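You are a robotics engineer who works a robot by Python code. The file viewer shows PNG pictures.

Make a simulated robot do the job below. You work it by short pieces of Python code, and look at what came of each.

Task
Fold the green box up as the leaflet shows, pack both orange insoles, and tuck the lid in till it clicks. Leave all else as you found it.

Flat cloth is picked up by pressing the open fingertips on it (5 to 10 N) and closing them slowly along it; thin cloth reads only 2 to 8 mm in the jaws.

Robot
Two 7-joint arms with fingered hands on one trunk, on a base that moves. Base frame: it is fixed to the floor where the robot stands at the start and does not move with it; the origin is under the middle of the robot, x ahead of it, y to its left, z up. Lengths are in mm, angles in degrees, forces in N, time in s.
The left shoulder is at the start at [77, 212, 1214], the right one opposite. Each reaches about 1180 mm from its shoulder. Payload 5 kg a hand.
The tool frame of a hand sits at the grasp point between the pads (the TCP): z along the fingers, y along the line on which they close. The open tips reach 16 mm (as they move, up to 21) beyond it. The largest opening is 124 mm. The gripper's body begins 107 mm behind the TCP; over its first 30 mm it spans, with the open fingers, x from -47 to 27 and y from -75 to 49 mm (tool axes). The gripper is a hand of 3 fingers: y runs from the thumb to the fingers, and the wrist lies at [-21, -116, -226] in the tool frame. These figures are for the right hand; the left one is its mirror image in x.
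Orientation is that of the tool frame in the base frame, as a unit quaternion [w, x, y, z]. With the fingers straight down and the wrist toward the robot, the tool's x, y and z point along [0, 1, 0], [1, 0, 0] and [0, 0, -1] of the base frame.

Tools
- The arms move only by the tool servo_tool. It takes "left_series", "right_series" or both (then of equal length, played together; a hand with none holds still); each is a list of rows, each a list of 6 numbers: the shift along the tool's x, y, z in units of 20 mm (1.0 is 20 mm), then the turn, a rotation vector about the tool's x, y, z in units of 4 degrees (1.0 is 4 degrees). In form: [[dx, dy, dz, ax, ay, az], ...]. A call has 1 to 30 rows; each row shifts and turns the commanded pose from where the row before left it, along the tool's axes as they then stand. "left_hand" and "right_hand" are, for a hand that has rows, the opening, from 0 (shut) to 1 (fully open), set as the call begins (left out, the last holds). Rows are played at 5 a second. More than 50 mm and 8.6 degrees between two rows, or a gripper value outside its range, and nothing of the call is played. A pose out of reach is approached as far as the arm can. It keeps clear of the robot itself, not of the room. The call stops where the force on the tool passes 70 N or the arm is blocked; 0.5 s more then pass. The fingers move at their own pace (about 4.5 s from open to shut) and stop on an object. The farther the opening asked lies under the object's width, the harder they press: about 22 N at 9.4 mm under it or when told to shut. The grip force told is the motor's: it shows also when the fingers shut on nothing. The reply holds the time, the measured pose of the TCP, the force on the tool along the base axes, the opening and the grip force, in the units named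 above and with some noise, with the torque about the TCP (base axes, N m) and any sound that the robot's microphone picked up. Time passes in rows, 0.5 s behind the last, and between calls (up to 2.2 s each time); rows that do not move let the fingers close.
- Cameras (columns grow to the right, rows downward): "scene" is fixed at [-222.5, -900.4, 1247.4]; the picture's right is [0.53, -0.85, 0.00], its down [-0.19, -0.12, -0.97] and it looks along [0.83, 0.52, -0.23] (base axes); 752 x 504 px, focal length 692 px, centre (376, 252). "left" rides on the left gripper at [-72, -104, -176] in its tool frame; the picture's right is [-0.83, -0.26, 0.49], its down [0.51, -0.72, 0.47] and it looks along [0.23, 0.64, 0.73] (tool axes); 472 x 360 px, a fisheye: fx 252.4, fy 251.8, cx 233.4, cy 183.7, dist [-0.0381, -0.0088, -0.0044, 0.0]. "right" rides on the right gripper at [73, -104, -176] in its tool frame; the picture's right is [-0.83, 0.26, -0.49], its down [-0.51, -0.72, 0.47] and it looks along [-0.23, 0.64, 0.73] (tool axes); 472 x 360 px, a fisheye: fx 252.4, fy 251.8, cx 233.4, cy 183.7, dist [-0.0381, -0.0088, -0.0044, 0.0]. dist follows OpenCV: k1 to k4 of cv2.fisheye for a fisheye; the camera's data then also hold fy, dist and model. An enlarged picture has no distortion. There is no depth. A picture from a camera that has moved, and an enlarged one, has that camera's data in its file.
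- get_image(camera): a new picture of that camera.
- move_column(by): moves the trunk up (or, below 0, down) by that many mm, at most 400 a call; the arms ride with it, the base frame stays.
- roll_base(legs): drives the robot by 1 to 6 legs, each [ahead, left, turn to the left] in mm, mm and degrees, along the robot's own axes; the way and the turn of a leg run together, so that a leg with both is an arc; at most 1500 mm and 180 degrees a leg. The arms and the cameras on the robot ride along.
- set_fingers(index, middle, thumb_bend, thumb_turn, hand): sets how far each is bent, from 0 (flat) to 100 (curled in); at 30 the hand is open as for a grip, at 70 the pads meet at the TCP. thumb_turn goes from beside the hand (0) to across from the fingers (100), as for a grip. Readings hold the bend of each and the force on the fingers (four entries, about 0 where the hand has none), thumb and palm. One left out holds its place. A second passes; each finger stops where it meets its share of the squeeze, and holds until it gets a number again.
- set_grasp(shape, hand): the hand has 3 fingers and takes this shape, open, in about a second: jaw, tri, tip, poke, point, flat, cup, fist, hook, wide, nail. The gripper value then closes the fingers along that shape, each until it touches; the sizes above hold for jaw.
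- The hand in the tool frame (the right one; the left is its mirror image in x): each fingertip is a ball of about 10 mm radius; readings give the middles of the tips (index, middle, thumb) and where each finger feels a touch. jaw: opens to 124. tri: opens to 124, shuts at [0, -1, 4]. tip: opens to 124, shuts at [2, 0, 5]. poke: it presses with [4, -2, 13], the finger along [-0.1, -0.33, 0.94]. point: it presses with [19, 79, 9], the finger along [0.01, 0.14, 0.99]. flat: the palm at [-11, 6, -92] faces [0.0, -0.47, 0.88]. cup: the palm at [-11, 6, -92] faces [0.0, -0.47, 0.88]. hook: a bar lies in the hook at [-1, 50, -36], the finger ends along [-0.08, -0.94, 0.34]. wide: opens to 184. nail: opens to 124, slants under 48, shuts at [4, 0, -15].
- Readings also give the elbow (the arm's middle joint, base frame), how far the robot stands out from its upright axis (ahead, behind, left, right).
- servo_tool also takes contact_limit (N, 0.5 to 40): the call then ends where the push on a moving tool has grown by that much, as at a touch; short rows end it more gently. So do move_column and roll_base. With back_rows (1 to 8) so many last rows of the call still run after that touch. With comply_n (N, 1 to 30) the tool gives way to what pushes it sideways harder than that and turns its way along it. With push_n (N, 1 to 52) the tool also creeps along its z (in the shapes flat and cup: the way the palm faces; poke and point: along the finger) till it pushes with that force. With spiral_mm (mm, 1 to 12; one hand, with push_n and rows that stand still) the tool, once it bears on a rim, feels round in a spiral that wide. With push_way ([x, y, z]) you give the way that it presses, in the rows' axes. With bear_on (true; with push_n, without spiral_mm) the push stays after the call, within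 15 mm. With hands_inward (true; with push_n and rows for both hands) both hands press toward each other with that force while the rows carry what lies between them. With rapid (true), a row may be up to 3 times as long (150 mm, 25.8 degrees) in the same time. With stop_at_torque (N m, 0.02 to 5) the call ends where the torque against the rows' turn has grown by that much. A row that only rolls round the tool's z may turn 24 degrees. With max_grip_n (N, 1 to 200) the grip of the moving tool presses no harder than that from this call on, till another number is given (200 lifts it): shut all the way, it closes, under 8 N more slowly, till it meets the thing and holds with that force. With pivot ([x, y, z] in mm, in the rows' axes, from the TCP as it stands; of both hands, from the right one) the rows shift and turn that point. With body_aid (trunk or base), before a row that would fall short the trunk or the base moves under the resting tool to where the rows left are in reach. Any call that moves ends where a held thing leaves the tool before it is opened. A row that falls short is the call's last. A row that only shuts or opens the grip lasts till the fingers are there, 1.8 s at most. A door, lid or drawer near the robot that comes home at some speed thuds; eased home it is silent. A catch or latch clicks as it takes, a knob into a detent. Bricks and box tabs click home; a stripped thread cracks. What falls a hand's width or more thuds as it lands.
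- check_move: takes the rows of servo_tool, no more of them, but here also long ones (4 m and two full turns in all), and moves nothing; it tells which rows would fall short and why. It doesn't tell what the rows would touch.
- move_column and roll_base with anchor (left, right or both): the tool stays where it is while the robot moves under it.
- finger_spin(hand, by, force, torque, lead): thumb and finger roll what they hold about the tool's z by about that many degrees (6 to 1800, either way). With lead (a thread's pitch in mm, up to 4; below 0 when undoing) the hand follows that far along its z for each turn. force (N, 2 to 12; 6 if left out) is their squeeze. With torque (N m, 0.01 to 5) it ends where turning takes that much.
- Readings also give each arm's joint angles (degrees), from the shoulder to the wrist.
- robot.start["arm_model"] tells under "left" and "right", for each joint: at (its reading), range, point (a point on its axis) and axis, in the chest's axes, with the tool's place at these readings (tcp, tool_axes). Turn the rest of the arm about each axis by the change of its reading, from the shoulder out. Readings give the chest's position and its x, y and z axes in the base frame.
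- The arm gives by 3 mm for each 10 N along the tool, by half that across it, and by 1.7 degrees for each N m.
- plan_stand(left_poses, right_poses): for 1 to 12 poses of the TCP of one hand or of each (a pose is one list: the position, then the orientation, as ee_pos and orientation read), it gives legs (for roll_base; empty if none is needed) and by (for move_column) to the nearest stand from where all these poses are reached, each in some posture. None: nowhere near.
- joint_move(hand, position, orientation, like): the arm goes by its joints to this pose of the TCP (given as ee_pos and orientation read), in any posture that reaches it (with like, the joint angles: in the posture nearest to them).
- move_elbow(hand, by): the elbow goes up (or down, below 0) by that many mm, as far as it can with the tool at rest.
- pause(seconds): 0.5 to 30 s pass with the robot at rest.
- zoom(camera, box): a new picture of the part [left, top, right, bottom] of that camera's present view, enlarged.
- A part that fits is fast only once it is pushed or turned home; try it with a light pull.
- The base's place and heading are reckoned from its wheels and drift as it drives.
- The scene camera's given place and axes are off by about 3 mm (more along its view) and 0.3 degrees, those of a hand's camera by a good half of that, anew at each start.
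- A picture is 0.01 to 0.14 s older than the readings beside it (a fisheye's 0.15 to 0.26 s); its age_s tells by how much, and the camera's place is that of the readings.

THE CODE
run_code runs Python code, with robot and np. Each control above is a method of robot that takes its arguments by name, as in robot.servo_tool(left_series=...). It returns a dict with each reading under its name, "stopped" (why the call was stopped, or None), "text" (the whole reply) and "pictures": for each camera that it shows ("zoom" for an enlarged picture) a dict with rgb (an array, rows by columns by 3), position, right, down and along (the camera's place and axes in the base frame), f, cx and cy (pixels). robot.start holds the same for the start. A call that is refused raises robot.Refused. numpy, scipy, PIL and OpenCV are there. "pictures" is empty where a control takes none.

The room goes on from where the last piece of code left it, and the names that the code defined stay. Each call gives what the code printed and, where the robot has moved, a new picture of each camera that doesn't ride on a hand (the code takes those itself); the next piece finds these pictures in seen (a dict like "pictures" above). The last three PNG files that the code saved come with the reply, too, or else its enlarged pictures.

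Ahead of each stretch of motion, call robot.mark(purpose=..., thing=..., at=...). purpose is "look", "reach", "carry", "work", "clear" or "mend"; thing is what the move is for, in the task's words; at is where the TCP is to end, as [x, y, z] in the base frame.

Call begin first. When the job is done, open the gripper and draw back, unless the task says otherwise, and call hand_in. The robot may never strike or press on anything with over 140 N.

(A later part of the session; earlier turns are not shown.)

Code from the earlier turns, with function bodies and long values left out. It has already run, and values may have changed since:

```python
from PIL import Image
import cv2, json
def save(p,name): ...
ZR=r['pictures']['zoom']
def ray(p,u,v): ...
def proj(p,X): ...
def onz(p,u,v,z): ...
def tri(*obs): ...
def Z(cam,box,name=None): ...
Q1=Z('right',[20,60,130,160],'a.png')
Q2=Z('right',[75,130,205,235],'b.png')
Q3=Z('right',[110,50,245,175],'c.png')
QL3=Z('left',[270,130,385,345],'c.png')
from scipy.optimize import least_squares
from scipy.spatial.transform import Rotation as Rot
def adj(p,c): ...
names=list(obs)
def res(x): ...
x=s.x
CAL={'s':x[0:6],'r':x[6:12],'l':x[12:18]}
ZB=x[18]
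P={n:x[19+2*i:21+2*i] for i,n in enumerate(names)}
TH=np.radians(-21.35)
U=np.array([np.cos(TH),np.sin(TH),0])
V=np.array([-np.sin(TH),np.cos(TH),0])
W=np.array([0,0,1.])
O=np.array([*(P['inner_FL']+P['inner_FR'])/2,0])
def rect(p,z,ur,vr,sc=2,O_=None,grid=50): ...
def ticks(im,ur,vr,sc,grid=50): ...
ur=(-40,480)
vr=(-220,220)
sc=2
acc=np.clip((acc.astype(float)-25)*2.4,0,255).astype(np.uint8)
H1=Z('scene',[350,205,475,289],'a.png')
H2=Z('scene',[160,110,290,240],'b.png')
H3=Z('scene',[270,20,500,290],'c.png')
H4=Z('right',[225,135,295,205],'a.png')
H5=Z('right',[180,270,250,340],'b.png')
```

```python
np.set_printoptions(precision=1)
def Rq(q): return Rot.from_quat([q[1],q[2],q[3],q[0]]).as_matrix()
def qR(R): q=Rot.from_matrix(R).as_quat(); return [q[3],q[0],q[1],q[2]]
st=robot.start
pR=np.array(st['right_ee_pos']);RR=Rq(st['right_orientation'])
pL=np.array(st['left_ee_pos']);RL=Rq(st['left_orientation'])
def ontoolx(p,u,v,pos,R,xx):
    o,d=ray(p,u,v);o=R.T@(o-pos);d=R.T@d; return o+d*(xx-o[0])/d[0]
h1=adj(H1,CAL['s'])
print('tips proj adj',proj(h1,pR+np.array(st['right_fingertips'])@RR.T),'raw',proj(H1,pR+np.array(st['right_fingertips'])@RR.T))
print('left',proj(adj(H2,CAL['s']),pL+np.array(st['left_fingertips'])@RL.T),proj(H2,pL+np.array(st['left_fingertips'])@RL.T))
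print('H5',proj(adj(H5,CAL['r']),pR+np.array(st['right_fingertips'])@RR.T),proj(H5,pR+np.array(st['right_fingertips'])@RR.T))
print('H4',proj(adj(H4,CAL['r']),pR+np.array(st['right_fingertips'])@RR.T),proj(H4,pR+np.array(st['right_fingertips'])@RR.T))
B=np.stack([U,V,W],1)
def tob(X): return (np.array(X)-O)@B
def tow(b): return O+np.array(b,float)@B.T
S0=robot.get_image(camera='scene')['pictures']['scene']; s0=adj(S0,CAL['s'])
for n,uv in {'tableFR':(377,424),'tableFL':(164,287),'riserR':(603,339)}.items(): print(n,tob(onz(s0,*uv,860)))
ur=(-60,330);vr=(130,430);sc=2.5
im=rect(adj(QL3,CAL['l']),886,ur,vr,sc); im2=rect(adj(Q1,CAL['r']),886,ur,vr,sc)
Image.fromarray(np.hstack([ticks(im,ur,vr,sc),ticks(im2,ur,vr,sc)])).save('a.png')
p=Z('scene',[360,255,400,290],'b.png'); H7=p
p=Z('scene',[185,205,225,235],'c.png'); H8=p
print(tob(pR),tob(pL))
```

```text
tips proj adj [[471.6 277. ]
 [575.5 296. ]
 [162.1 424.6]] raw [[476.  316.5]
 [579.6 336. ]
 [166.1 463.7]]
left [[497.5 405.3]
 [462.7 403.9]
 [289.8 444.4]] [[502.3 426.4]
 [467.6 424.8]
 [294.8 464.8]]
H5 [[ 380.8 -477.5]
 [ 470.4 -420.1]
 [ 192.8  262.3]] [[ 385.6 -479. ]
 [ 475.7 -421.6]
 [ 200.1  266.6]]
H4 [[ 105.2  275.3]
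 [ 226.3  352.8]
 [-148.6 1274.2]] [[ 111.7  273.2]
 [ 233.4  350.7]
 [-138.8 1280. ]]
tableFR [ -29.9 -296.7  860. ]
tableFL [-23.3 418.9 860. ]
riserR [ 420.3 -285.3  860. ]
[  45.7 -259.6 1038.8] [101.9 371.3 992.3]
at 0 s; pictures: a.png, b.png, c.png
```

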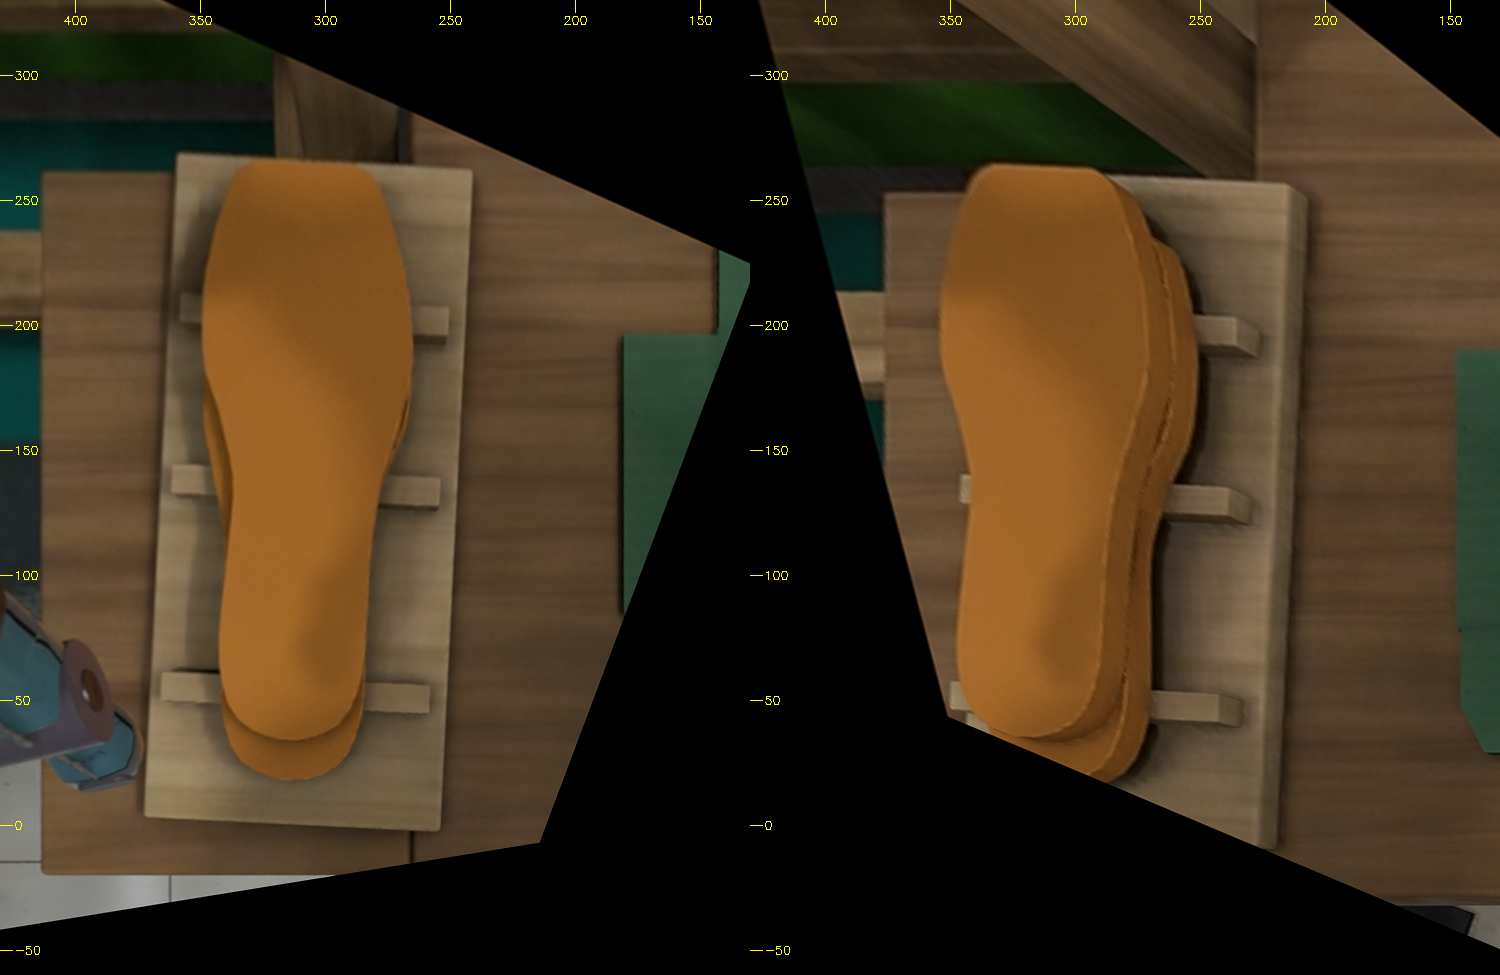

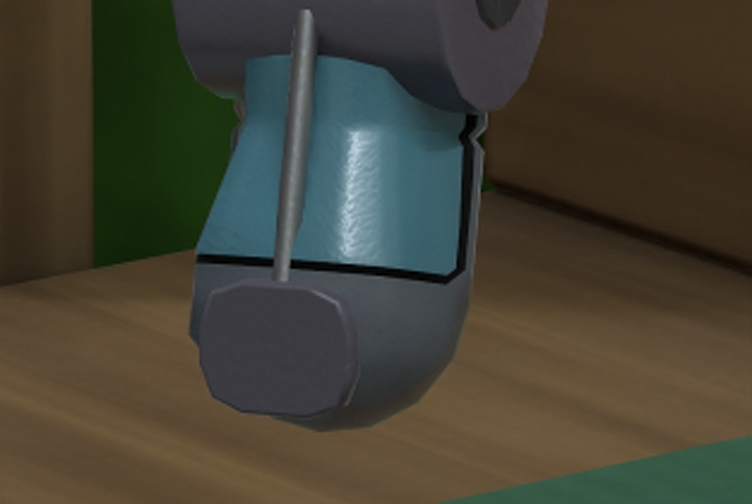

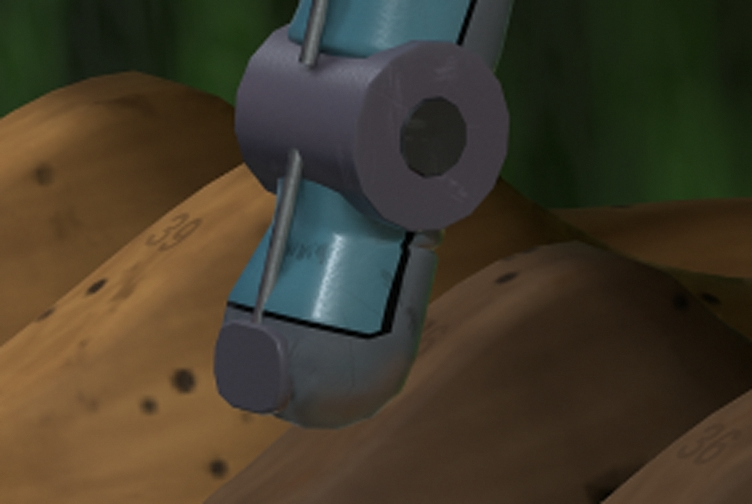

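```python
h2=adj(H2,CAL['s'])
for n,(uv,xx) in {'Ttip':((288,446),0),'TIP':((298,397),0),'TMCP':((317,313),0),'TCMC':((343,200),0),'Itip':((496,405),-9),'IDIP':((490,378),-10),'IPIP':((475,323),-11),'IMCP':((447,222),-12),'cuff':((228,112),21),'cam':((312,62),-72)}.items():
    print(n,ontoolx(h2,*uv,pL,RL,xx))
h3=adj(H3,CAL['s'])
# mirror triangulation between the two hands
def rayt(p,u,v,pos,R,m):
    o,d=ray(p,u,v);o=R.T@(o-pos);d=R.T@d
    if m:o[0]*=-1;d[0]*=-1
    return o,d
def tri2(rs):
    A=sum(np.eye(3)-np.outer(d,d) for o,d in rs);b=sum((np.eye(3)-np.outer(d,d))@o for o,d in rs);return np.linalg.solve(A,b)
for n,(a,b) in {'Ttip':((288,446),(360,474)),'TIP':((298,397),(364,431)),'TMCP':((317,313),(371,358)),'TCMC':((343,200),(380,270)),'Itip':((496,405),(457,426)),'IDIP':((490,378),(452,402)),'IPIP':((475,323),(443,362)),'cuff':((228,112),(393,205)),'cam':((312,62),(205,155))}.items():
    print(n,tri2([rayt(h2,*a,pL,RL,1),rayt(h3,*b,pR,RR,0)]))
AM=st['arm_model']
def fk(hand,q,rd):
    m=AM[hand]; R=np.eye(3); t=np.zeros(3); pts=[]
    for i in range(7):
        a=np.array(m['axis'][i]);a/=np.linalg.norm(a);p=np.array(m['point'][i])
        pts.append(R@p+t)
        Ri=Rot.from_rotvec(a*np.radians(q[i]-m['at'][i])).as_matrix()
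        t=t+R@(p-Ri@p);R=R@Ri
    C=np.array(rd['chest axes']).T;c=np.array(rd['chest position'])
    return C@(R@np.array(m['tcp'])+t)+c, C@R@np.array(m['tool_axes']).T, np.array(pts)@C.T+c
for h in('left','right'):
    p,R,pts=fk(h,st[h+'_joint angles'],st);print(h,p,'\n',pts,'\n',tob(pts))
import inspect
print([a for a in dir(robot) if not a.startswith('_')])
print(robot.check_move(right_series=[[0,0,1,0,0,0]]))
```

```text
Ttip [ -0.  -72.8   2.1]
TIP [  0.  -64.2 -21. ]
TMCP [  0.  -48.  -60.6]
TCMC [   0.   -25.9 -114.3]
Itip [-9.  69.2  3.3]
IDIP [-10.   64.4 -12.2]
IPIP [-11.   53.6 -43.1]
IMCP [-12.  35. -98.]
cuff [  21.   -77.8 -160.1]
cam [ -72.  -112.5 -188. ]
Ttip [  0.3 -72.7   0.9]
TIP [  1.9 -65.4 -23.4]
TMCP [  5.  -52.2 -64.9]
TCMC [   9.   -34.6 -117.7]
Itip [ 8.8 70.   1.4]
IDIP [ 10.3  64.8 -15.3]
IPIP [ 11.7  53.4 -45.8]
cuff [ -23.9  -75.  -161.1]
cam [  76.7 -117.1 -189.2]
left [774.5  69.2 991.3] 
 [[  76.3  128.3 1213.4]
 [  76.3  212.1 1213.4]
 [ 172.6  233.6 1109.1]
 [ 423.   270.   886.9]
 [ 519.5  213.1  980.3]
 [ 658.4   90.6 1216.6]
 [ 691.5   90.5 1172.7]] 
 [[-571.2  172.2 1213.4]
 [-601.7  250.2 1213.4]
 [-519.8  305.3 1109.1]
 [-299.8  430.4  886.9]
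 [-189.3  412.5  980.3]
 [ -15.3  349.  1216.6]
 [  15.6  361.  1172.7]]
right [ 492.8 -497.1 1038.4] 
 [[  76.3 -127.6 1213.4]
 [  76.3 -211.3 1213.4]
 [  72.2 -290.2 1333.3]
 [  91.5 -492.5 1601.9]
 [ 195.8 -519.1 1503.4]
 [ 376.9 -518.3 1263.9]
 [ 410.  -518.3 1220. ]] 
 [[-478.   -66.2 1213.4]
 [-447.5 -144.1 1213.4]
 [-422.6 -219.1 1333.3]
 [-331.  -400.4 1601.9]
 [-224.2 -387.3 1503.4]
 [ -55.8 -320.6 1263.9]
 [ -24.9 -308.6 1220. ]]
['Refused', 'start']
{'stopped': None, 'text': 'every row is in reach\nright fingertips at the last pose, as now bent (base frame): [[565.0, -489.0, 1016.0], [566.0, -514.0, 1015.0], [422.0, -498.0, 1018.0]]', 'every row is in reach': '', 'right fingertips at the last pose, as now bent (base frame)': [[565.0, -489.0, 1016.0], [566.0, -514.0, 1015.0], [422.0, -498.0, 1018.0]], 'pictures': {}}
at 0 s; pictures: scene
```

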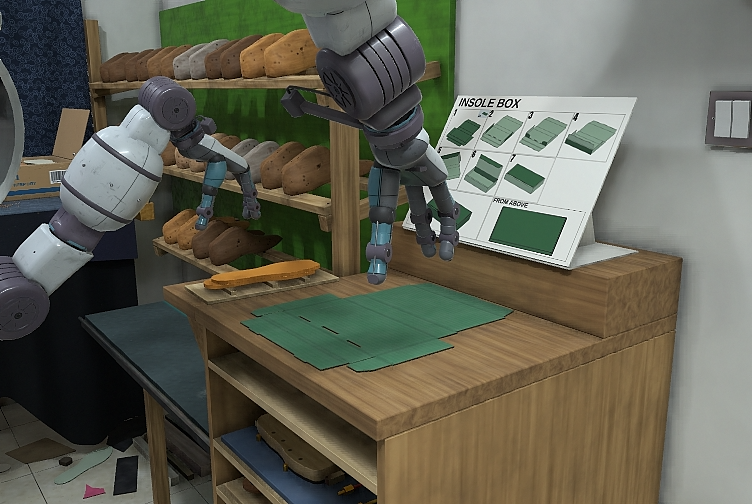

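```python
from scipy.spatial.transform import Slerp
from scipy.interpolate import PchipInterpolator
Rn=np.array([[0,1,0],[1,0,0],[0,0,-1.]]).T
def ori(yaw,tilt,roll=0):  # in table frame
    return Rot.from_euler('z',yaw,degrees=True).as_matrix()@Rot.from_euler('x',roll,degrees=True).as_matrix()@Rn@Rot.from_euler('x',-tilt,degrees=True).as_matrix()
def unori(R):
    e=Rot.from_matrix(R@Rn.T).as_euler('ZXY',degrees=True); return np.array([e[0],-e[2],e[1]])
last=dict(st)
def pose(h,rd=None):
    rd=rd or last
    return np.r_[tob(rd[h+'_ee_pos']),unori(B.T@Rq(rd[h+'_orientation']))]
CMD={h:pose(h) for h in('left','right')}
def tips(h,rd=None):
    rd=rd or last
    return tob(np.array(rd[h+'_ee_pos'])+np.array(rd[h+'_fingertips'])@Rq(rd[h+'_orientation']).T)
def at(pt,off,yaw,tilt,roll=0):
    return np.r_[np.array(pt,float)-ori(yaw,tilt,roll)@np.array(off,float),yaw,tilt,roll]
def dist(a,b,mm,dg):
    return max(np.linalg.norm(a[:3]-b[:3])/mm,np.degrees(Rot.from_matrix(ori(*a[3:]).T@ori(*b[3:])).magnitude())/dg)
def path(wps,n=None,mm=28,dg=5.5,ease=0.6):
    wps=np.array(wps,float); s=np.r_[0,np.cumsum([max(dist(a,b,mm,dg),1e-3) for a,b in zip(wps,wps[1:])])]
    n=n or max(2,int(np.ceil(s[-1])))
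    t=np.arange(1,n+1)/n; t=(1-ease)*t+ease*(3*t*t-2*t**3)
    return PchipInterpolator(s/s[-1],wps)(t)
def rows(p0,ps):
    out=[]
    for p in ps:
        R0=ori(*p0[3:]);R1=ori(*p[3:])
        out.append([float(a) for a in np.r_[R0.T@(p[:3]-p0[:3])/20,np.degrees(Rot.from_matrix(R0.T@R1).as_rotvec())/4]]);p0=p
    return out
def rep(r,hs=('left','right')):
    global last
    last={**last,**r}
    for k in list(last):
        if k not in r and ('touch' in k or 'sound' in k): del last[k]
    print('t',r.get('time'),'stopped:',r['stopped'])
    known=set(st)|{'pictures'}
    for k in r:
        if k not in known: print('  ',k,':',r[k])
    for h in hs:
        print(' ',h,'pose',pose(h),'cmd',CMD[h],'F',np.array(last[h+'_ft_force'])@B,'w',last[h+'_gripper_width'],'ff',last[h+'_finger forces'])
        print('     tips',tips(h).round(1).tolist(),'tool',last[h+'_fingertips'],'q',last[h+'_joint angles'])
def go(left=None,right=None,lh=None,rh=None,quiet=False,**kw):
    a={}
    if left is not None: a['left_series']=rows(CMD['left'],np.array(left))
    if right is not None: a['right_series']=rows(CMD['right'],np.array(right))
    if lh is not None:a['left_hand']=lh
    if rh is not None:a['right_hand']=rh
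    r=robot.servo_tool(**a,**kw)
    for h,p in(('left',left),('right',right)):
        if p is not None:
            CMD[h]=pose(h,r) if (r['stopped'] or 'push_n' in kw or 'comply_n' in kw) else np.array(p[-1],float)
    rep(r,() if quiet else ('left','right'))
    return r
def chk(left=None,right=None):
    a={}
    if left is not None: a['left_series']=rows(CMD['left'],np.array(left))
    if right is not None: a['right_series']=rows(CMD['right'],np.array(right))
    print(robot.check_move(**a)['text'])
def mark(purpose,thing,p): robot.mark(purpose=purpose,thing=thing,at=[float(a) for a in tow(p[:3])])
def ik(h,p,q0):
    rg=np.array(AM[h]['range']);q0=np.clip(np.array(q0,float),rg[:,0]+.01,rg[:,1]-.01);X=tow(p[:3]);R=B@ori(*p[3:])
    def f(q):
        a,b,_=fk(h,q,last);return np.r_[a-X,300*Rot.from_matrix(R.T@b).as_rotvec(),0.02*(q-q0)]
    s=least_squares(f,q0,bounds=(rg[:,0],rg[:,1]));return s.x,np.linalg.norm(s.fun[:6])
def ikpath(h,ps,every=5):
    q=last[h+'_joint angles']
    for i,p in enumerate(ps):
        q,e=ik(h,p,q)
        if i%every==0 or i==len(ps)-1: print(i,p,'q',q.round(0),'e%.1f'%e,'elbow',tob(fk(h,q,last)[2][3]).round(0))
TT=np.array([0,-72,2.])
Lhold=at([165,45,873.5],TT,-45,1)
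Lpre=Lhold+[0,0,14,0,0,0]
Rpre=at([-50,-215,895],[0,-52,4],80,50)
print(CMD,Lhold,Rpre)
pl=path([CMD['left'],[170,130,960,-25,1,0],Lpre],n=22);pr=path([CMD['right'],Rpre],n=22)
ikpath('left',list(pl)+[Lhold,Lhold-[158,0,0,0,0,0]]);
R2=[at([-50,-173,843],[0,-52,4],80,50),at([-50,-125,890],[0,-52,4],80,25),at([-110,-150,885],[0,-52,4],60,25),at([-70,-95,885],[0,-52,4],30,25)]
ikpath('right',list(pr)+R2)
chk(left=list(pl)+[Lhold]+[Lhold-[158,0,0,0,0,0]]*3,right=list(pr)+R2)
```

```text
{'left': array([101.9, 371.3, 992.3,  21.4,   0.1,   0.1]), 'right': array([  45.7, -259.6, 1038.8,   21.4,    0.1,    0.1])} [215.9  -5.9 876.8 -45.    1.    0. ] [ -44.7 -185.1  937.4   80.    50.     0. ]
0 [104.2 362.2 992.2  19.4   0.1   0.1] q [  72.    8.  -23.  108.   12. -110.   25.] e0.0 elbow [-297.  428.  888.]
5 [125.5 281.8 987.2   2.8   0.6   0. ] q [  73.    5.  -27.  106.   18. -105.   17.] e0.0 elbow [-280.  401.  890.]
10 [157.  172.4 969.3 -17.8   1.    0. ] q [ 74.  -1. -32.  99.  26. -98.   6.] e0.0 elbow [-256.  358.  899.]
15 [189.6  69.3 937.  -34.5   1.    0. ] q [ 76.  -7. -36.  88.  32. -90.  -6.] e0.0 elbow [-231.  309.  914.]
20 [213.2   1.4 895.7 -44.1   1.    0. ] q [ 77. -12. -39.  77.  35. -83. -14.] e0.0 elbow [-218.  270.  926.]
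23 [ 57.9  -5.9 876.8 -45.    1.    0. ] q [ 64.  -5. -44. 104.  32. -93.  -6.] e0.0 elbow [-306.  297.  839.]
0 [  43.7 -258.  1036.6   22.7    1.2    0.1] q [ 33. 144. -38. 133.  65.  -1.  63.] e0.0 elbow [-338. -419. 1591.]
5 [  25.9 -243.3 1016.6   34.2   11.     0.1] q [ 50. 131. -49. 136.  53.  -2.  55.] e0.0 elbow [-386. -527. 1495.]
10 [   0.5 -222.3  988.1   50.7   25.     0. ] q [ 63. 123. -67. 134.  43.  15.  42.] e0.0 elbow [-405. -577. 1417.]
15 [ -25.  -201.4  959.6   67.2   39.1    0. ] q [ 63. 116. -75. 127.  35.  38.  35.] e0.0 elbow [-370. -593. 1365.]
20 [ -42.8 -186.7  939.6   78.7   48.9    0. ] q [ 62. 108. -78. 120.  29.  54.  34.] e0.0 elbow [-332. -598. 1317.]
25 [-30.6 -72.3 910.6  30.   25.    0. ] q [ -9. 136. -20. 144. 138.  59. -25.] e49.3 elbow [-106. -378. 1456.]
right hand would fall short: row 25, 26 (row 25: joint 4 at its end (1 is at the shoulder); short by 5.0 mm and 2.0 degrees; the last pose is in reach with the trunk moved by 100.0 mm; with body_aid the robot looks for a place from which the rows are in reach)
left fingertips at the last pose, as now bent (base frame): [[617.0, -335.0, 874.0], [640.0, -325.0, 873.0], [568.0, -201.0, 873.0]]
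right fingertips at the last pose, as now bent (base frame): [[556.0, -277.0, 937.0], [561.0, -301.0, 937.0], [428.0, -305.0, 879.0]]
at 0 s; pictures: scene
```

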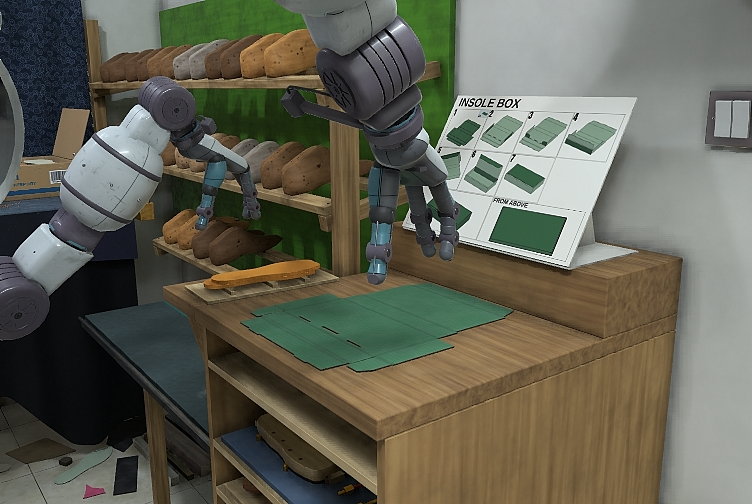

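```python
def stand(du,dv,turn):
    Rz=Rot.from_euler('z',turn,degrees=True).as_matrix();t=du*U+dv*V
    rd=dict(st);rd['chest position']=Rz@np.array(st['chest position'])+t;rd['chest axes']=np.array(st['chest axes'])@Rz.T
    for h in('left','right'):
        rd[h+'_ee_pos']=Rz@np.array(st[h+'_ee_pos'])+t;rd[h+'_orientation']=qR(Rz@Rq(st[h+'_orientation']))
    return rd
MIR=np.array([1,-1,1,-1,1,-1])
keep=last
last=stand(-110,0,-21.35)
print(pose('left'),pose('right'))
ikpath('right',path([pose('right'),Rpre]+R2+[(Lhold-[158,0,0,0,0,0])*MIR,at([200,-130,875],[0,-52,4],80,50),[100,-60,1000,20,0,0],[20,-60,920,10,20,0]]),3)
ikpath('left',path([pose('left'),Lhold,Lhold-[158,0,0,0,0,0],Rpre*MIR]+[p*MIR for p in R2]+[at([-160,30,843],[0,-52,4],-15,45),[-10,20,890,0,0,0],[130,310,880,-90,0,0],[60,0,880,0,0,0]]),3)
last=keep
Z('right',[130,200,400,360],'a.png');Z('left',[60,200,330,360],'b.png');
```

```text
[ 70.1  93.6 992.3   0.    0.1   0.1] [-211.9 -473.5 1038.8    0.1    0.1    0.1]
0 [-204.  -466.3 1038.7    3.8    2.4    0.1] q [ 33. 144. -38. 133.  65.   0.  62.] e0.0 elbow [-626. -488. 1587.]
3 [-176.2 -439.4 1037.1   17.2   10.8    0.1] q [ 36. 135. -37. 131.  58.   5.  55.] e0.0 elbow [-643. -540. 1537.]
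6 [-144.3 -405.2 1032.2   32.4   20.3    0. ] q [ 34. 128. -35. 127.  50.  17.  50.] e0.0 elbow [-622. -576. 1493.]
9 [-111.6 -364.3 1022.3   48.    30.     0. ] q [ 23. 121. -26. 119.  42.  31.  48.] e0.0 elbow [-574. -605. 1440.]
12 [ -81.7 -317.3 1006.2   62.3   39.     0. ] q [  3. 116.  -7. 110.  36.  45.  47.] e0.0 elbow [-508. -618. 1383.]
15 [ -58.5 -265.   982.8   73.4   45.9    0. ] q [-19. 120.  10. 103.  39.  57.  42.] e0.0 elbow [-424. -597. 1352.]
18 [ -45.9 -208.2  951.6   79.4   49.7    0. ] q [-32. 126.  19.  99.  42.  62.  37.] e0.0 elbow [-360. -567. 1325.]
21 [ -44.7 -146.8  886.6   80.    50.     0. ] q [-43. 131.  25.  98.  48.  60.  29.] e0.0 elbow [-311. -538. 1283.]
24 [-42.5 -86.7 910.9  80.   28.9   0. ] q [-29. 142.  20. 107.  49.  38.  36.] e0.0 elbow [-287. -474. 1388.]
27 [ -78.8 -104.9  911.5   66.7   25.     0. ] q [-27. 129.  24. 120.  57.  17.  29.] e0.0 elbow [-352. -548. 1364.]
30 [-66.5 -97.2 910.6  40.5  25.    0. ] q [-20. 147.  11. 130. 137.  39. -25.] e0.0 elbow [-300. -441. 1451.]
33 [-11.6 -53.6 905.5  31.5  21.4   0. ] q [-27. 147.  25. 125. 164.  37. -43.] e7.4 elbow [-271. -435. 1414.]
36 [ 57.7   5.9 876.8  45.    1.    0. ] q [-37. 147.  36. 104. 164.   1. -51.] e73.2 elbow [-241. -429. 1356.]
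39 [124.5 -24.2 884.3  59.8  14.9   0. ] q [-63. 138.  76.  90. 110. -25. -26.] e0.0 elbow [-249. -479. 1192.]
42 [183.4 -76.6 901.1  74.4  39.2   0. ] q [-66. 139.  79.  72. 164. -40. -88.] e50.1 elbow [-249. -476. 1172.]
45 [ 205.2 -100.   918.8   79.9   49.9    0. ] q [-66. 140.  82.  65. 164. -51. -90.] e100.9 elbow [-240. -464. 1174.]
48 [195.5 -93.1 940.9  71.7  41.3   0. ] q [-66. 137.  82.  72. 164. -40. -86.] e44.9 elbow [-257. -487. 1175.]
51 [173.9 -80.3 966.1  55.6  25.4   0. ] q [-50. 136.  61.  87. 160. -16. -67.] e0.0 elbow [-266. -495. 1268.]
54 [146.4 -68.4 986.6  38.7  10.5   0. ] q [-30. 147.  40.  96.  97. -12.  23.] e0.1 elbow [-260. -428. 1403.]
57 [117.5 -61.3 998.   25.5   1.6   0. ] q [-30. 147.  47. 100.  82. -31.  48.] e0.0 elbow [-260. -425. 1406.]
60 [ 89.1 -60.  995.5  17.8   1.1   0. ] q [-29. 146.  48. 106.  73. -38.  65.] e0.0 elbow [-266. -430. 1411.]
63 [ 52.3 -60.  958.   13.1  10.2   0. ] q [-36. 140.  52. 117.  43. -47.  90.] e0.0 elbow [-270. -470. 1357.]
66 [ 20. -60. 920.  10.  20.   0.] q [-45. 137.  54. 125.  20. -59. 104.] e0.0 elbow [-268. -492. 1296.]
0 [ 88.1  85.6 983.   -3.6   0.2   0.1] q [  72.    8.  -23.  105.   13. -107.   23.] e0.0 elbow [-279.  293.  891.]
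3 [140.7  58.1 951.1 -16.    0.4   0.1] q [ 74.   8. -23.  95.  19. -96.  13.] e0.0 elbow [-268.  286.  902.]
6 [183.2  28.9 917.2 -29.3   0.7   0. ] q [ 77.   6. -24.  83.  27. -87.  -1.] e0.0 elbow [-253.  273.  918.]
9 [208.7   4.3 888.6 -40.4   0.9   0. ] q [ 79.   4. -25.  74.  34. -81. -13.] e0.0 elbow [-240.  259.  933.]
12 [215.7  -5.9 876.8 -45.    1.    0. ] q [ 80.   4. -25.  70.  37. -79. -19.] e0.0 elbow [-235.  253.  940.]
15 [148.   -5.9 876.8 -45.    1.    0. ] q [ 74.   6. -26.  84.  36. -85. -13.] e0.0 elbow [-271.  273.  896.]
18 [ 56.6  -5.8 876.8 -45.    1.    0. ] q [ 66.   9. -26. 101.  34. -91.  -7.] e0.0 elbow [-320.  294.  851.]
21 [ 12.5  34.5 889.6 -52.4  11.4   0. ] q [ 58.  14. -20. 111.  44. -85. -16.] e0.0 elbow [-376.  342.  820.]
24 [-24.3 118.4 916.2 -67.8  32.9   0. ] q [ 48.  18.  -2. 112.  76. -79. -42.] e0.0 elbow [-450.  386.  794.]
27 [-43.9 181.8 936.4 -79.4  49.2   0. ] q [ 47.  17.   8. 103. 100. -87. -57.] e0.0 elbow [-458.  385.  790.]
30 [-44.7 137.  886.  -80.   49.5   0. ] q [ 44.  14.   5. 101.  97. -85. -63.] e0.0 elbow [-475.  356.  775.]
33 [-42.2  81.4 914.7 -80.   25.7   0. ] q [ 54.  17.  -8. 109.  78. -89. -43.] e0.0 elbow [-406.  375.  812.]
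36 [-86.3 110.  910.7 -61.9  25.    0. ] q [ 43.  18.  -3. 124.  64. -83. -30.] e0.0 elbow [-488.  382.  778.]
39 [-46.9  90.3 910.6 -39.5  25.    0. ] q [ 41.  10.  -6. 129.  37. -79. -15.] e0.0 elbow [-497.  315.  759.]
42 [-68.7  46.8 899.6 -22.6  32.9   0. ] q [ 30.  -0. -13. 135.  10. -66.  -7.] e0.0 elbow [-589.  227.  735.]
45 [-121.9   20.9  883.   -11.9   42.3    0. ] q [ 12. -11. -19. 138.  -9. -45.  -8.] e0.0 elbow [-734.  137.  756.]
48 [-65.   20.2 887.4  -3.4  16.    0. ] q [ 32. -23. -16. 130. -24. -83.  -6.] e0.0 elbow [-569.   41.  780.]
51 [ -6.2  20.4 890.   -0.1   0.    0. ] q [  49.  -23.  -10.  116.  -25. -100.   -2.] e0.0 elbow [-446.   45.  814.]
54 [ 36.6  65.2 888.4 -14.    0.    0. ] q [  55.  -18.   -2.  111.  -10. -101.  -14.] e0.0 elbow [-400.   90.  818.]
57 [ 77.3 152.8 885.4 -41.2   0.    0. ] q [  63.   -7.    8.  101.   16. -106.  -38.] e0.0 elbow [-338.  180.  837.]
60 [109.3 242.5 882.3 -69.1   0.    0. ] q [  71.    3.   12.   83.   34. -114.  -63.] e0.0 elbow [-283.  267.  883.]
63 [127.3 300.7 880.3 -87.1   0.    0. ] q [  77.   14.    3.   69.   50. -115.  -76.] e0.0 elbow [-259.  354.  931.]
66 [129.7 307.5 880.  -89.3   0.    0. ] q [  78.   15.    0.   67.   52. -115.  -78.] e0.0 elbow [-257.  365.  939.]
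69 [126.7 286.8 880.  -83.4   0.    0. ] q [  76.   14.    2.   71.   50. -113.  -72.] e0.0 elbow [-265.  352.  923.]
72 [120.3 249.  880.  -72.6   0.    0. ] q [  72.   11.    3.   79.   46. -109.  -60.] e0.0 elbow [-282.  326.  895.]
75 [110.4 199.5 880.  -58.3   0.    0. ] q [  68.    6.    2.   89.   37. -105.  -46.] e0.0 elbow [-304.  287.  865.]
78 [ 97.7 143.4 880.  -42.1   0.    0. ] q [  64.    0.   -0.   97.   25. -101.  -30.] e0.0 elbow [-328.  239.  840.]
81 [ 83.5  85.9 880.  -25.3   0.    0. ] q [ 60.  -6.  -5. 103.   9. -99. -15.] e0.0 elbow [-353.  186.  824.]
84 [ 69.   31.9 880.   -9.4   0.    0. ] q [ 58. -12. -11. 105.  -7. -98.   0.] e0.0 elbow [-375.  135.  820.]
86 [ 60.  -0. 880.  -0.   0.   0.] q [ 57. -15. -14. 104. -17. -98.   9.] e0.0 elbow [-386.  104.  822.]
at 0 s; pictures: a.png, b.png
```

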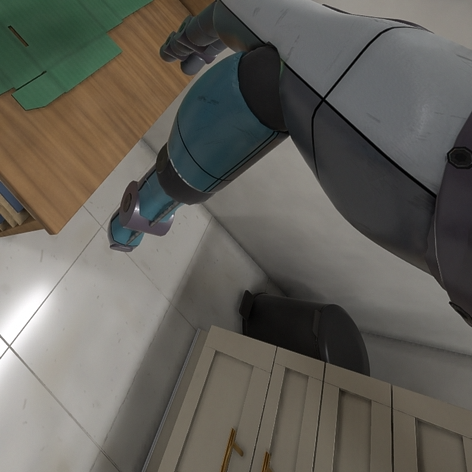

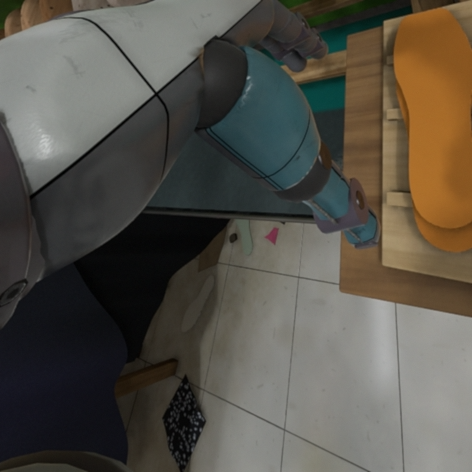

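```python
p=Z('right',[130,200,400,360]);print('cabinet',tob(onz(p,200,328,0)),tob(onz(p,143,468,0)), 'desk foot',tob(onz(p,53,225,0)))
p=Z('left',[60,200,330,360]);print('leg',tob(onz(p,175,368,0)),'cloth@750',tob(onz(p,130,360,750)),tob(onz(p,130,455,750)),'teal@600',tob(onz(p,310,218,600)),tob(onz(p,150,212,600)))
W1=Z('right',[60,250,420,360],'a.png');W2=Z('right',[380,260,460,340],'b.png');W3=Z('left',[20,250,140,340],'c.png')
```

```text
cabinet [  251.4 -1088.4     0. ] [ -122.7 -1082.1     0. ] desk foot [ 119.7 -392.3    0. ]
leg [-541.5 1658.8    0. ] cloth@750 [-188.3  881.3  750. ] [-272.1  815.2  750. ] teal@600 [ 39.  636.7 600. ] [  29.7 1222.8  600. ]
at 0 s; pictures: a.png, b.png, c.png
```

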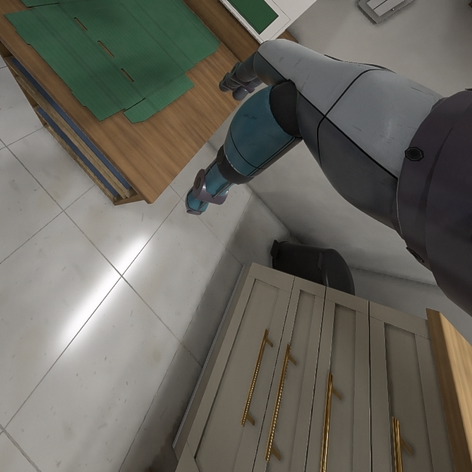

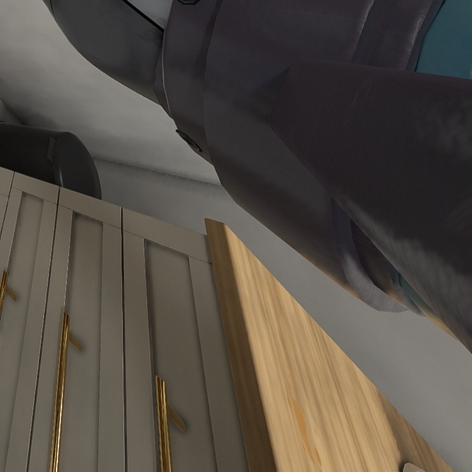

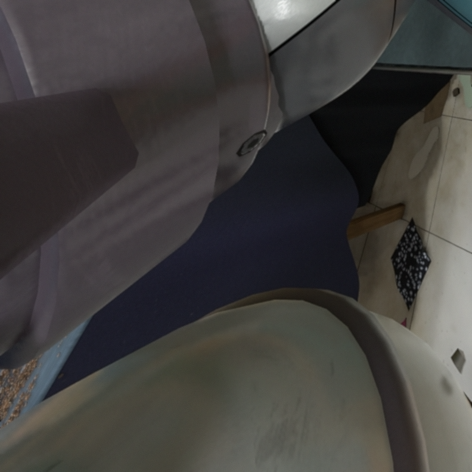

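```python
mark('reach','green box',np.array([70,75,992.]))
r=robot.roll_base(legs=[[-100,0,-21.3]])
for h in CMD: CMD[h]=pose(h,r)
rep(r); print(r['robot x, y, heading'],r['chest position'],r['chest axes'])
save(robot.get_image(camera='left')['pictures']['left'],'a.png');save(robot.get_image(camera='right')['pictures']['right'],'b.png')
```

```text
t 2.2 stopped: None
  left pose [ 81.8  73.3 991.1  -0.2  -0.    0. ] cmd [ 81.8  73.3 991.1  -0.2  -0.    0. ] F [ 0.6 -0.2  0.1] w 123.5 ff [0.1, 0.0, 0.0, 0.0, 0.1, 0.0]
     tips [[152.4, 64.3, 987.4], [152.7, 89.3, 985.8], [9.9, 73.2, 989.6]] tool [[-8.8, 70.6, 3.7], [16.2, 70.8, 5.3], [-0.3, -71.9, 1.5]] q [71.8, 8.6, -22.6, 108.8, 10.8, -110.4, 25.8]
  right pose [-202.6 -491.5 1039.9   -0.2    0.1    0.1] cmd [-202.6 -491.5 1039.9   -0.2    0.1    0.1] F [ 0.7  1.6 -1.2] w 123.7 ff [0.0, 0.0, 0.1, 0.0, 0.1, 0.0]
     tips [[-131.9, -483.0, 1036.4], [-130.9, -507.7, 1035.0], [-274.7, -491.5, 1037.9]] tool [[8.7, 70.6, 3.6], [-16.0, 71.7, 5.0], [-0.2, -72.2, 1.9]] q [31.1, 146.7, -37.8, 133.2, 66.8, -0.2, 64.5]
[-97.8, 19.9, -21.4] [-44.5, -1.5, 1224.3] [[0.8132, -0.3201, -0.486], [0.3663, 0.9305, 0.0], [0.4522, -0.178, 0.874]]
at 2 s; pictures: scene, a.png, b.png
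```

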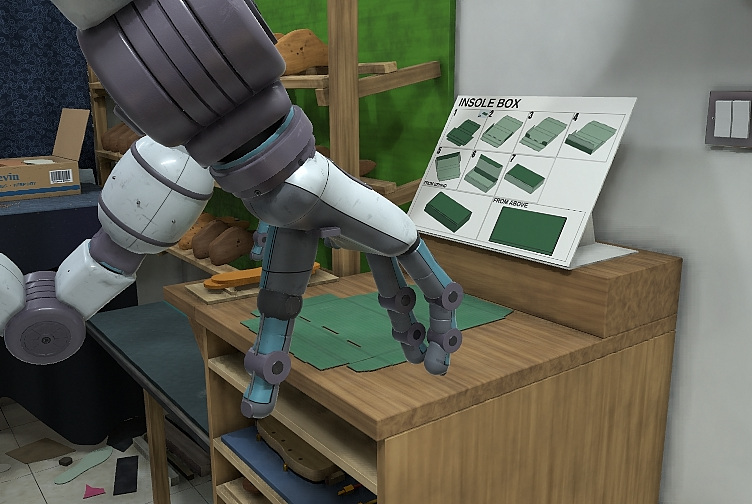

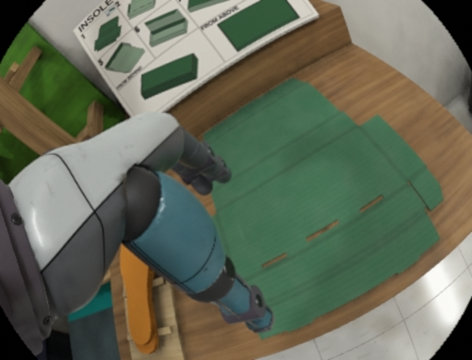

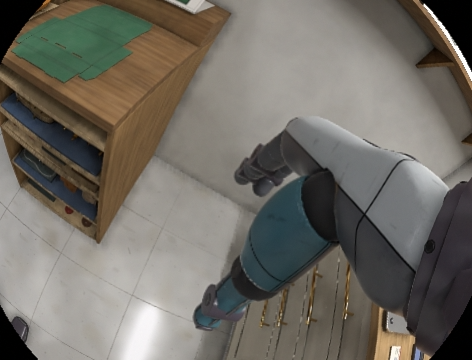

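```python
CT={'left':np.r_[RL.T@CAL['l'][:3],RL.T@CAL['l'][3:]],'right':np.r_[RR.T@CAL['r'][:3],RR.T@CAL['r'][3:]]}
SC=CAL['s'].copy()
def cal(p,cam):
    if cam=='scene': return adj(p,SC)
    R=Rq(last[cam+'_orientation']);return adj(p,np.r_[R@CT[cam][:3],R@CT[cam][3:]])
def look(cam,pt,rad):
    p=robot.get_image(camera=cam)['pictures'][cam]
    X=tow(pt);c=proj(p,X)[0];k=p['f']*rad/np.linalg.norm(X-p['position']);H_,W_=p['rgb'].shape[:2]
    kx=k*(1.49 if cam=='scene' else 1)
    return cal(Z(cam,[max(0,c[0]-kx),max(0,c[1]-k),min(W_,c[0]+kx),min(H_,c[1]+k)]),cam)
ZH=861.5
def hinge(P,pt,ax,a): return (np.array(P,float)-pt)@Rot.from_rotvec(np.array(ax,float)*np.radians(a)).as_matrix().T+pt
BOX=dict(du=0,dv=0,yaw=0,sR=0,sL=0,eR=0,eL=0,f1=0,f2=0,f3=0,b1=0,b2=0,b3=0)
def b2t(P,b=None):
    b=b or BOX; return hinge(P,np.array([150,0,0.]),[0,0,1],b['yaw'])+[b['du'],b['dv'],0]
def boxpoly(b=None,z=None):
    b=b or BOX; z=ZH if z is None else z
    def mk(l): return np.array([[u,v,z] for u,v in l],float)
    def sym(l): return mk(l+[(u,-v) for u,v in l[::-1]])
    def hu(u): return np.array([u,0,ZH])
    out={'base':sym([(86,132),(211,132)]),'s0':sym([(95,23.5),(100,23.5)]),'s1':mk([(91,55),(95.5,55),(95.5,92),(91,92)]),'s2':mk([(91,-55),(95.5,-55),(95.5,-92),(91,-92)])}
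    for n,s in(('L',1),('R',-1)):
        w=mk([(89,132*s),(209,132*s),(209,173*s),(89,173*s)]);e=mk([(89,135*s),(37,135*s),(37,161*s),(57,171.5*s),(89,171.5*s)])
        e=hinge(e,hu(89),[0,1,0],b['e'+n])
        for k,Q in(('side',w),('ear',e)): out[k+n]=hinge(Q,np.array([0,132*s,ZH]),[s,0,0],b['s'+n])
    inn=hinge(sym([(38.5,129),(0,126),(0,91),(-3,89),(-3,57),(0,55)]),hu(38.5),[0,1,0],b['f3'])
    for k,Q in(('inner',inn),('top',sym([(45,129),(38.5,129)]))): out[k]=hinge(hinge(Q,hu(45),[0,1,0],b['f2']),hu(86),[0,1,0],b['f1'])
    out['front']=hinge(sym([(86,133),(45,133)]),hu(86),[0,1,0],b['f1'])
    tk=hinge(sym([(367.5,122),(408,111),(408,22),(411,20)]),hu(367.5),[0,-1,0],b['b3'])
    for k,Q in(('tuck',tk),('lid',sym([(254,127.5),(367.5,127.5)]))): out[k]=hinge(hinge(Q,hu(254),[0,-1,0],b['b2']),hu(211),[0,-1,0],b['b1'])
    out['back']=hinge(sym([(211,132),(254,132)]),hu(211),[0,-1,0],b['b1'])
    return {k:b2t(v,b) for k,v in out.items()}
def over(p,name=None,b=None,z=None,sc=2,gain=1.5,draw=True):
    im=cv2.resize(np.clip(np.asarray(p['rgb'])*gain,0,255).astype(np.uint8),None,fx=sc,fy=sc,interpolation=cv2.INTER_CUBIC)
    if draw:
        for k,Q in boxpoly(b,z).items():
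            cv2.polylines(im,[(((proj(p,tow(Q))+.5)*sc-.5)*16).astype(np.int32)],True,(255,255,0),1,cv2.LINE_AA,4)
        for h in('left','right'):
            for t in tips(h):
                X=tow(t)
                if (X-p['position'])@p['along']>10:
                    c=(proj(p,X)[0]+.5)*sc;cv2.circle(im,(int(c[0]),int(c[1])),2,(255,0,0),-1)
    if name: Image.fromarray(im).save(name)
    return im
A1=look('left',[120,-20,862],170);over(A1,'a.png',z=863)
A2=look('right',[120,-40,862],170);over(A2,'b.png',z=863)
H9=cal(Z('scene',[150,120,600,425]),'scene');over(H9,'c.png',sc=1.5);P9=(np.array(last['right_ee_pos']),Rq(last['right_orientation']))
```

```text
at 2 s; pictures: a.png, b.png, c.png
```

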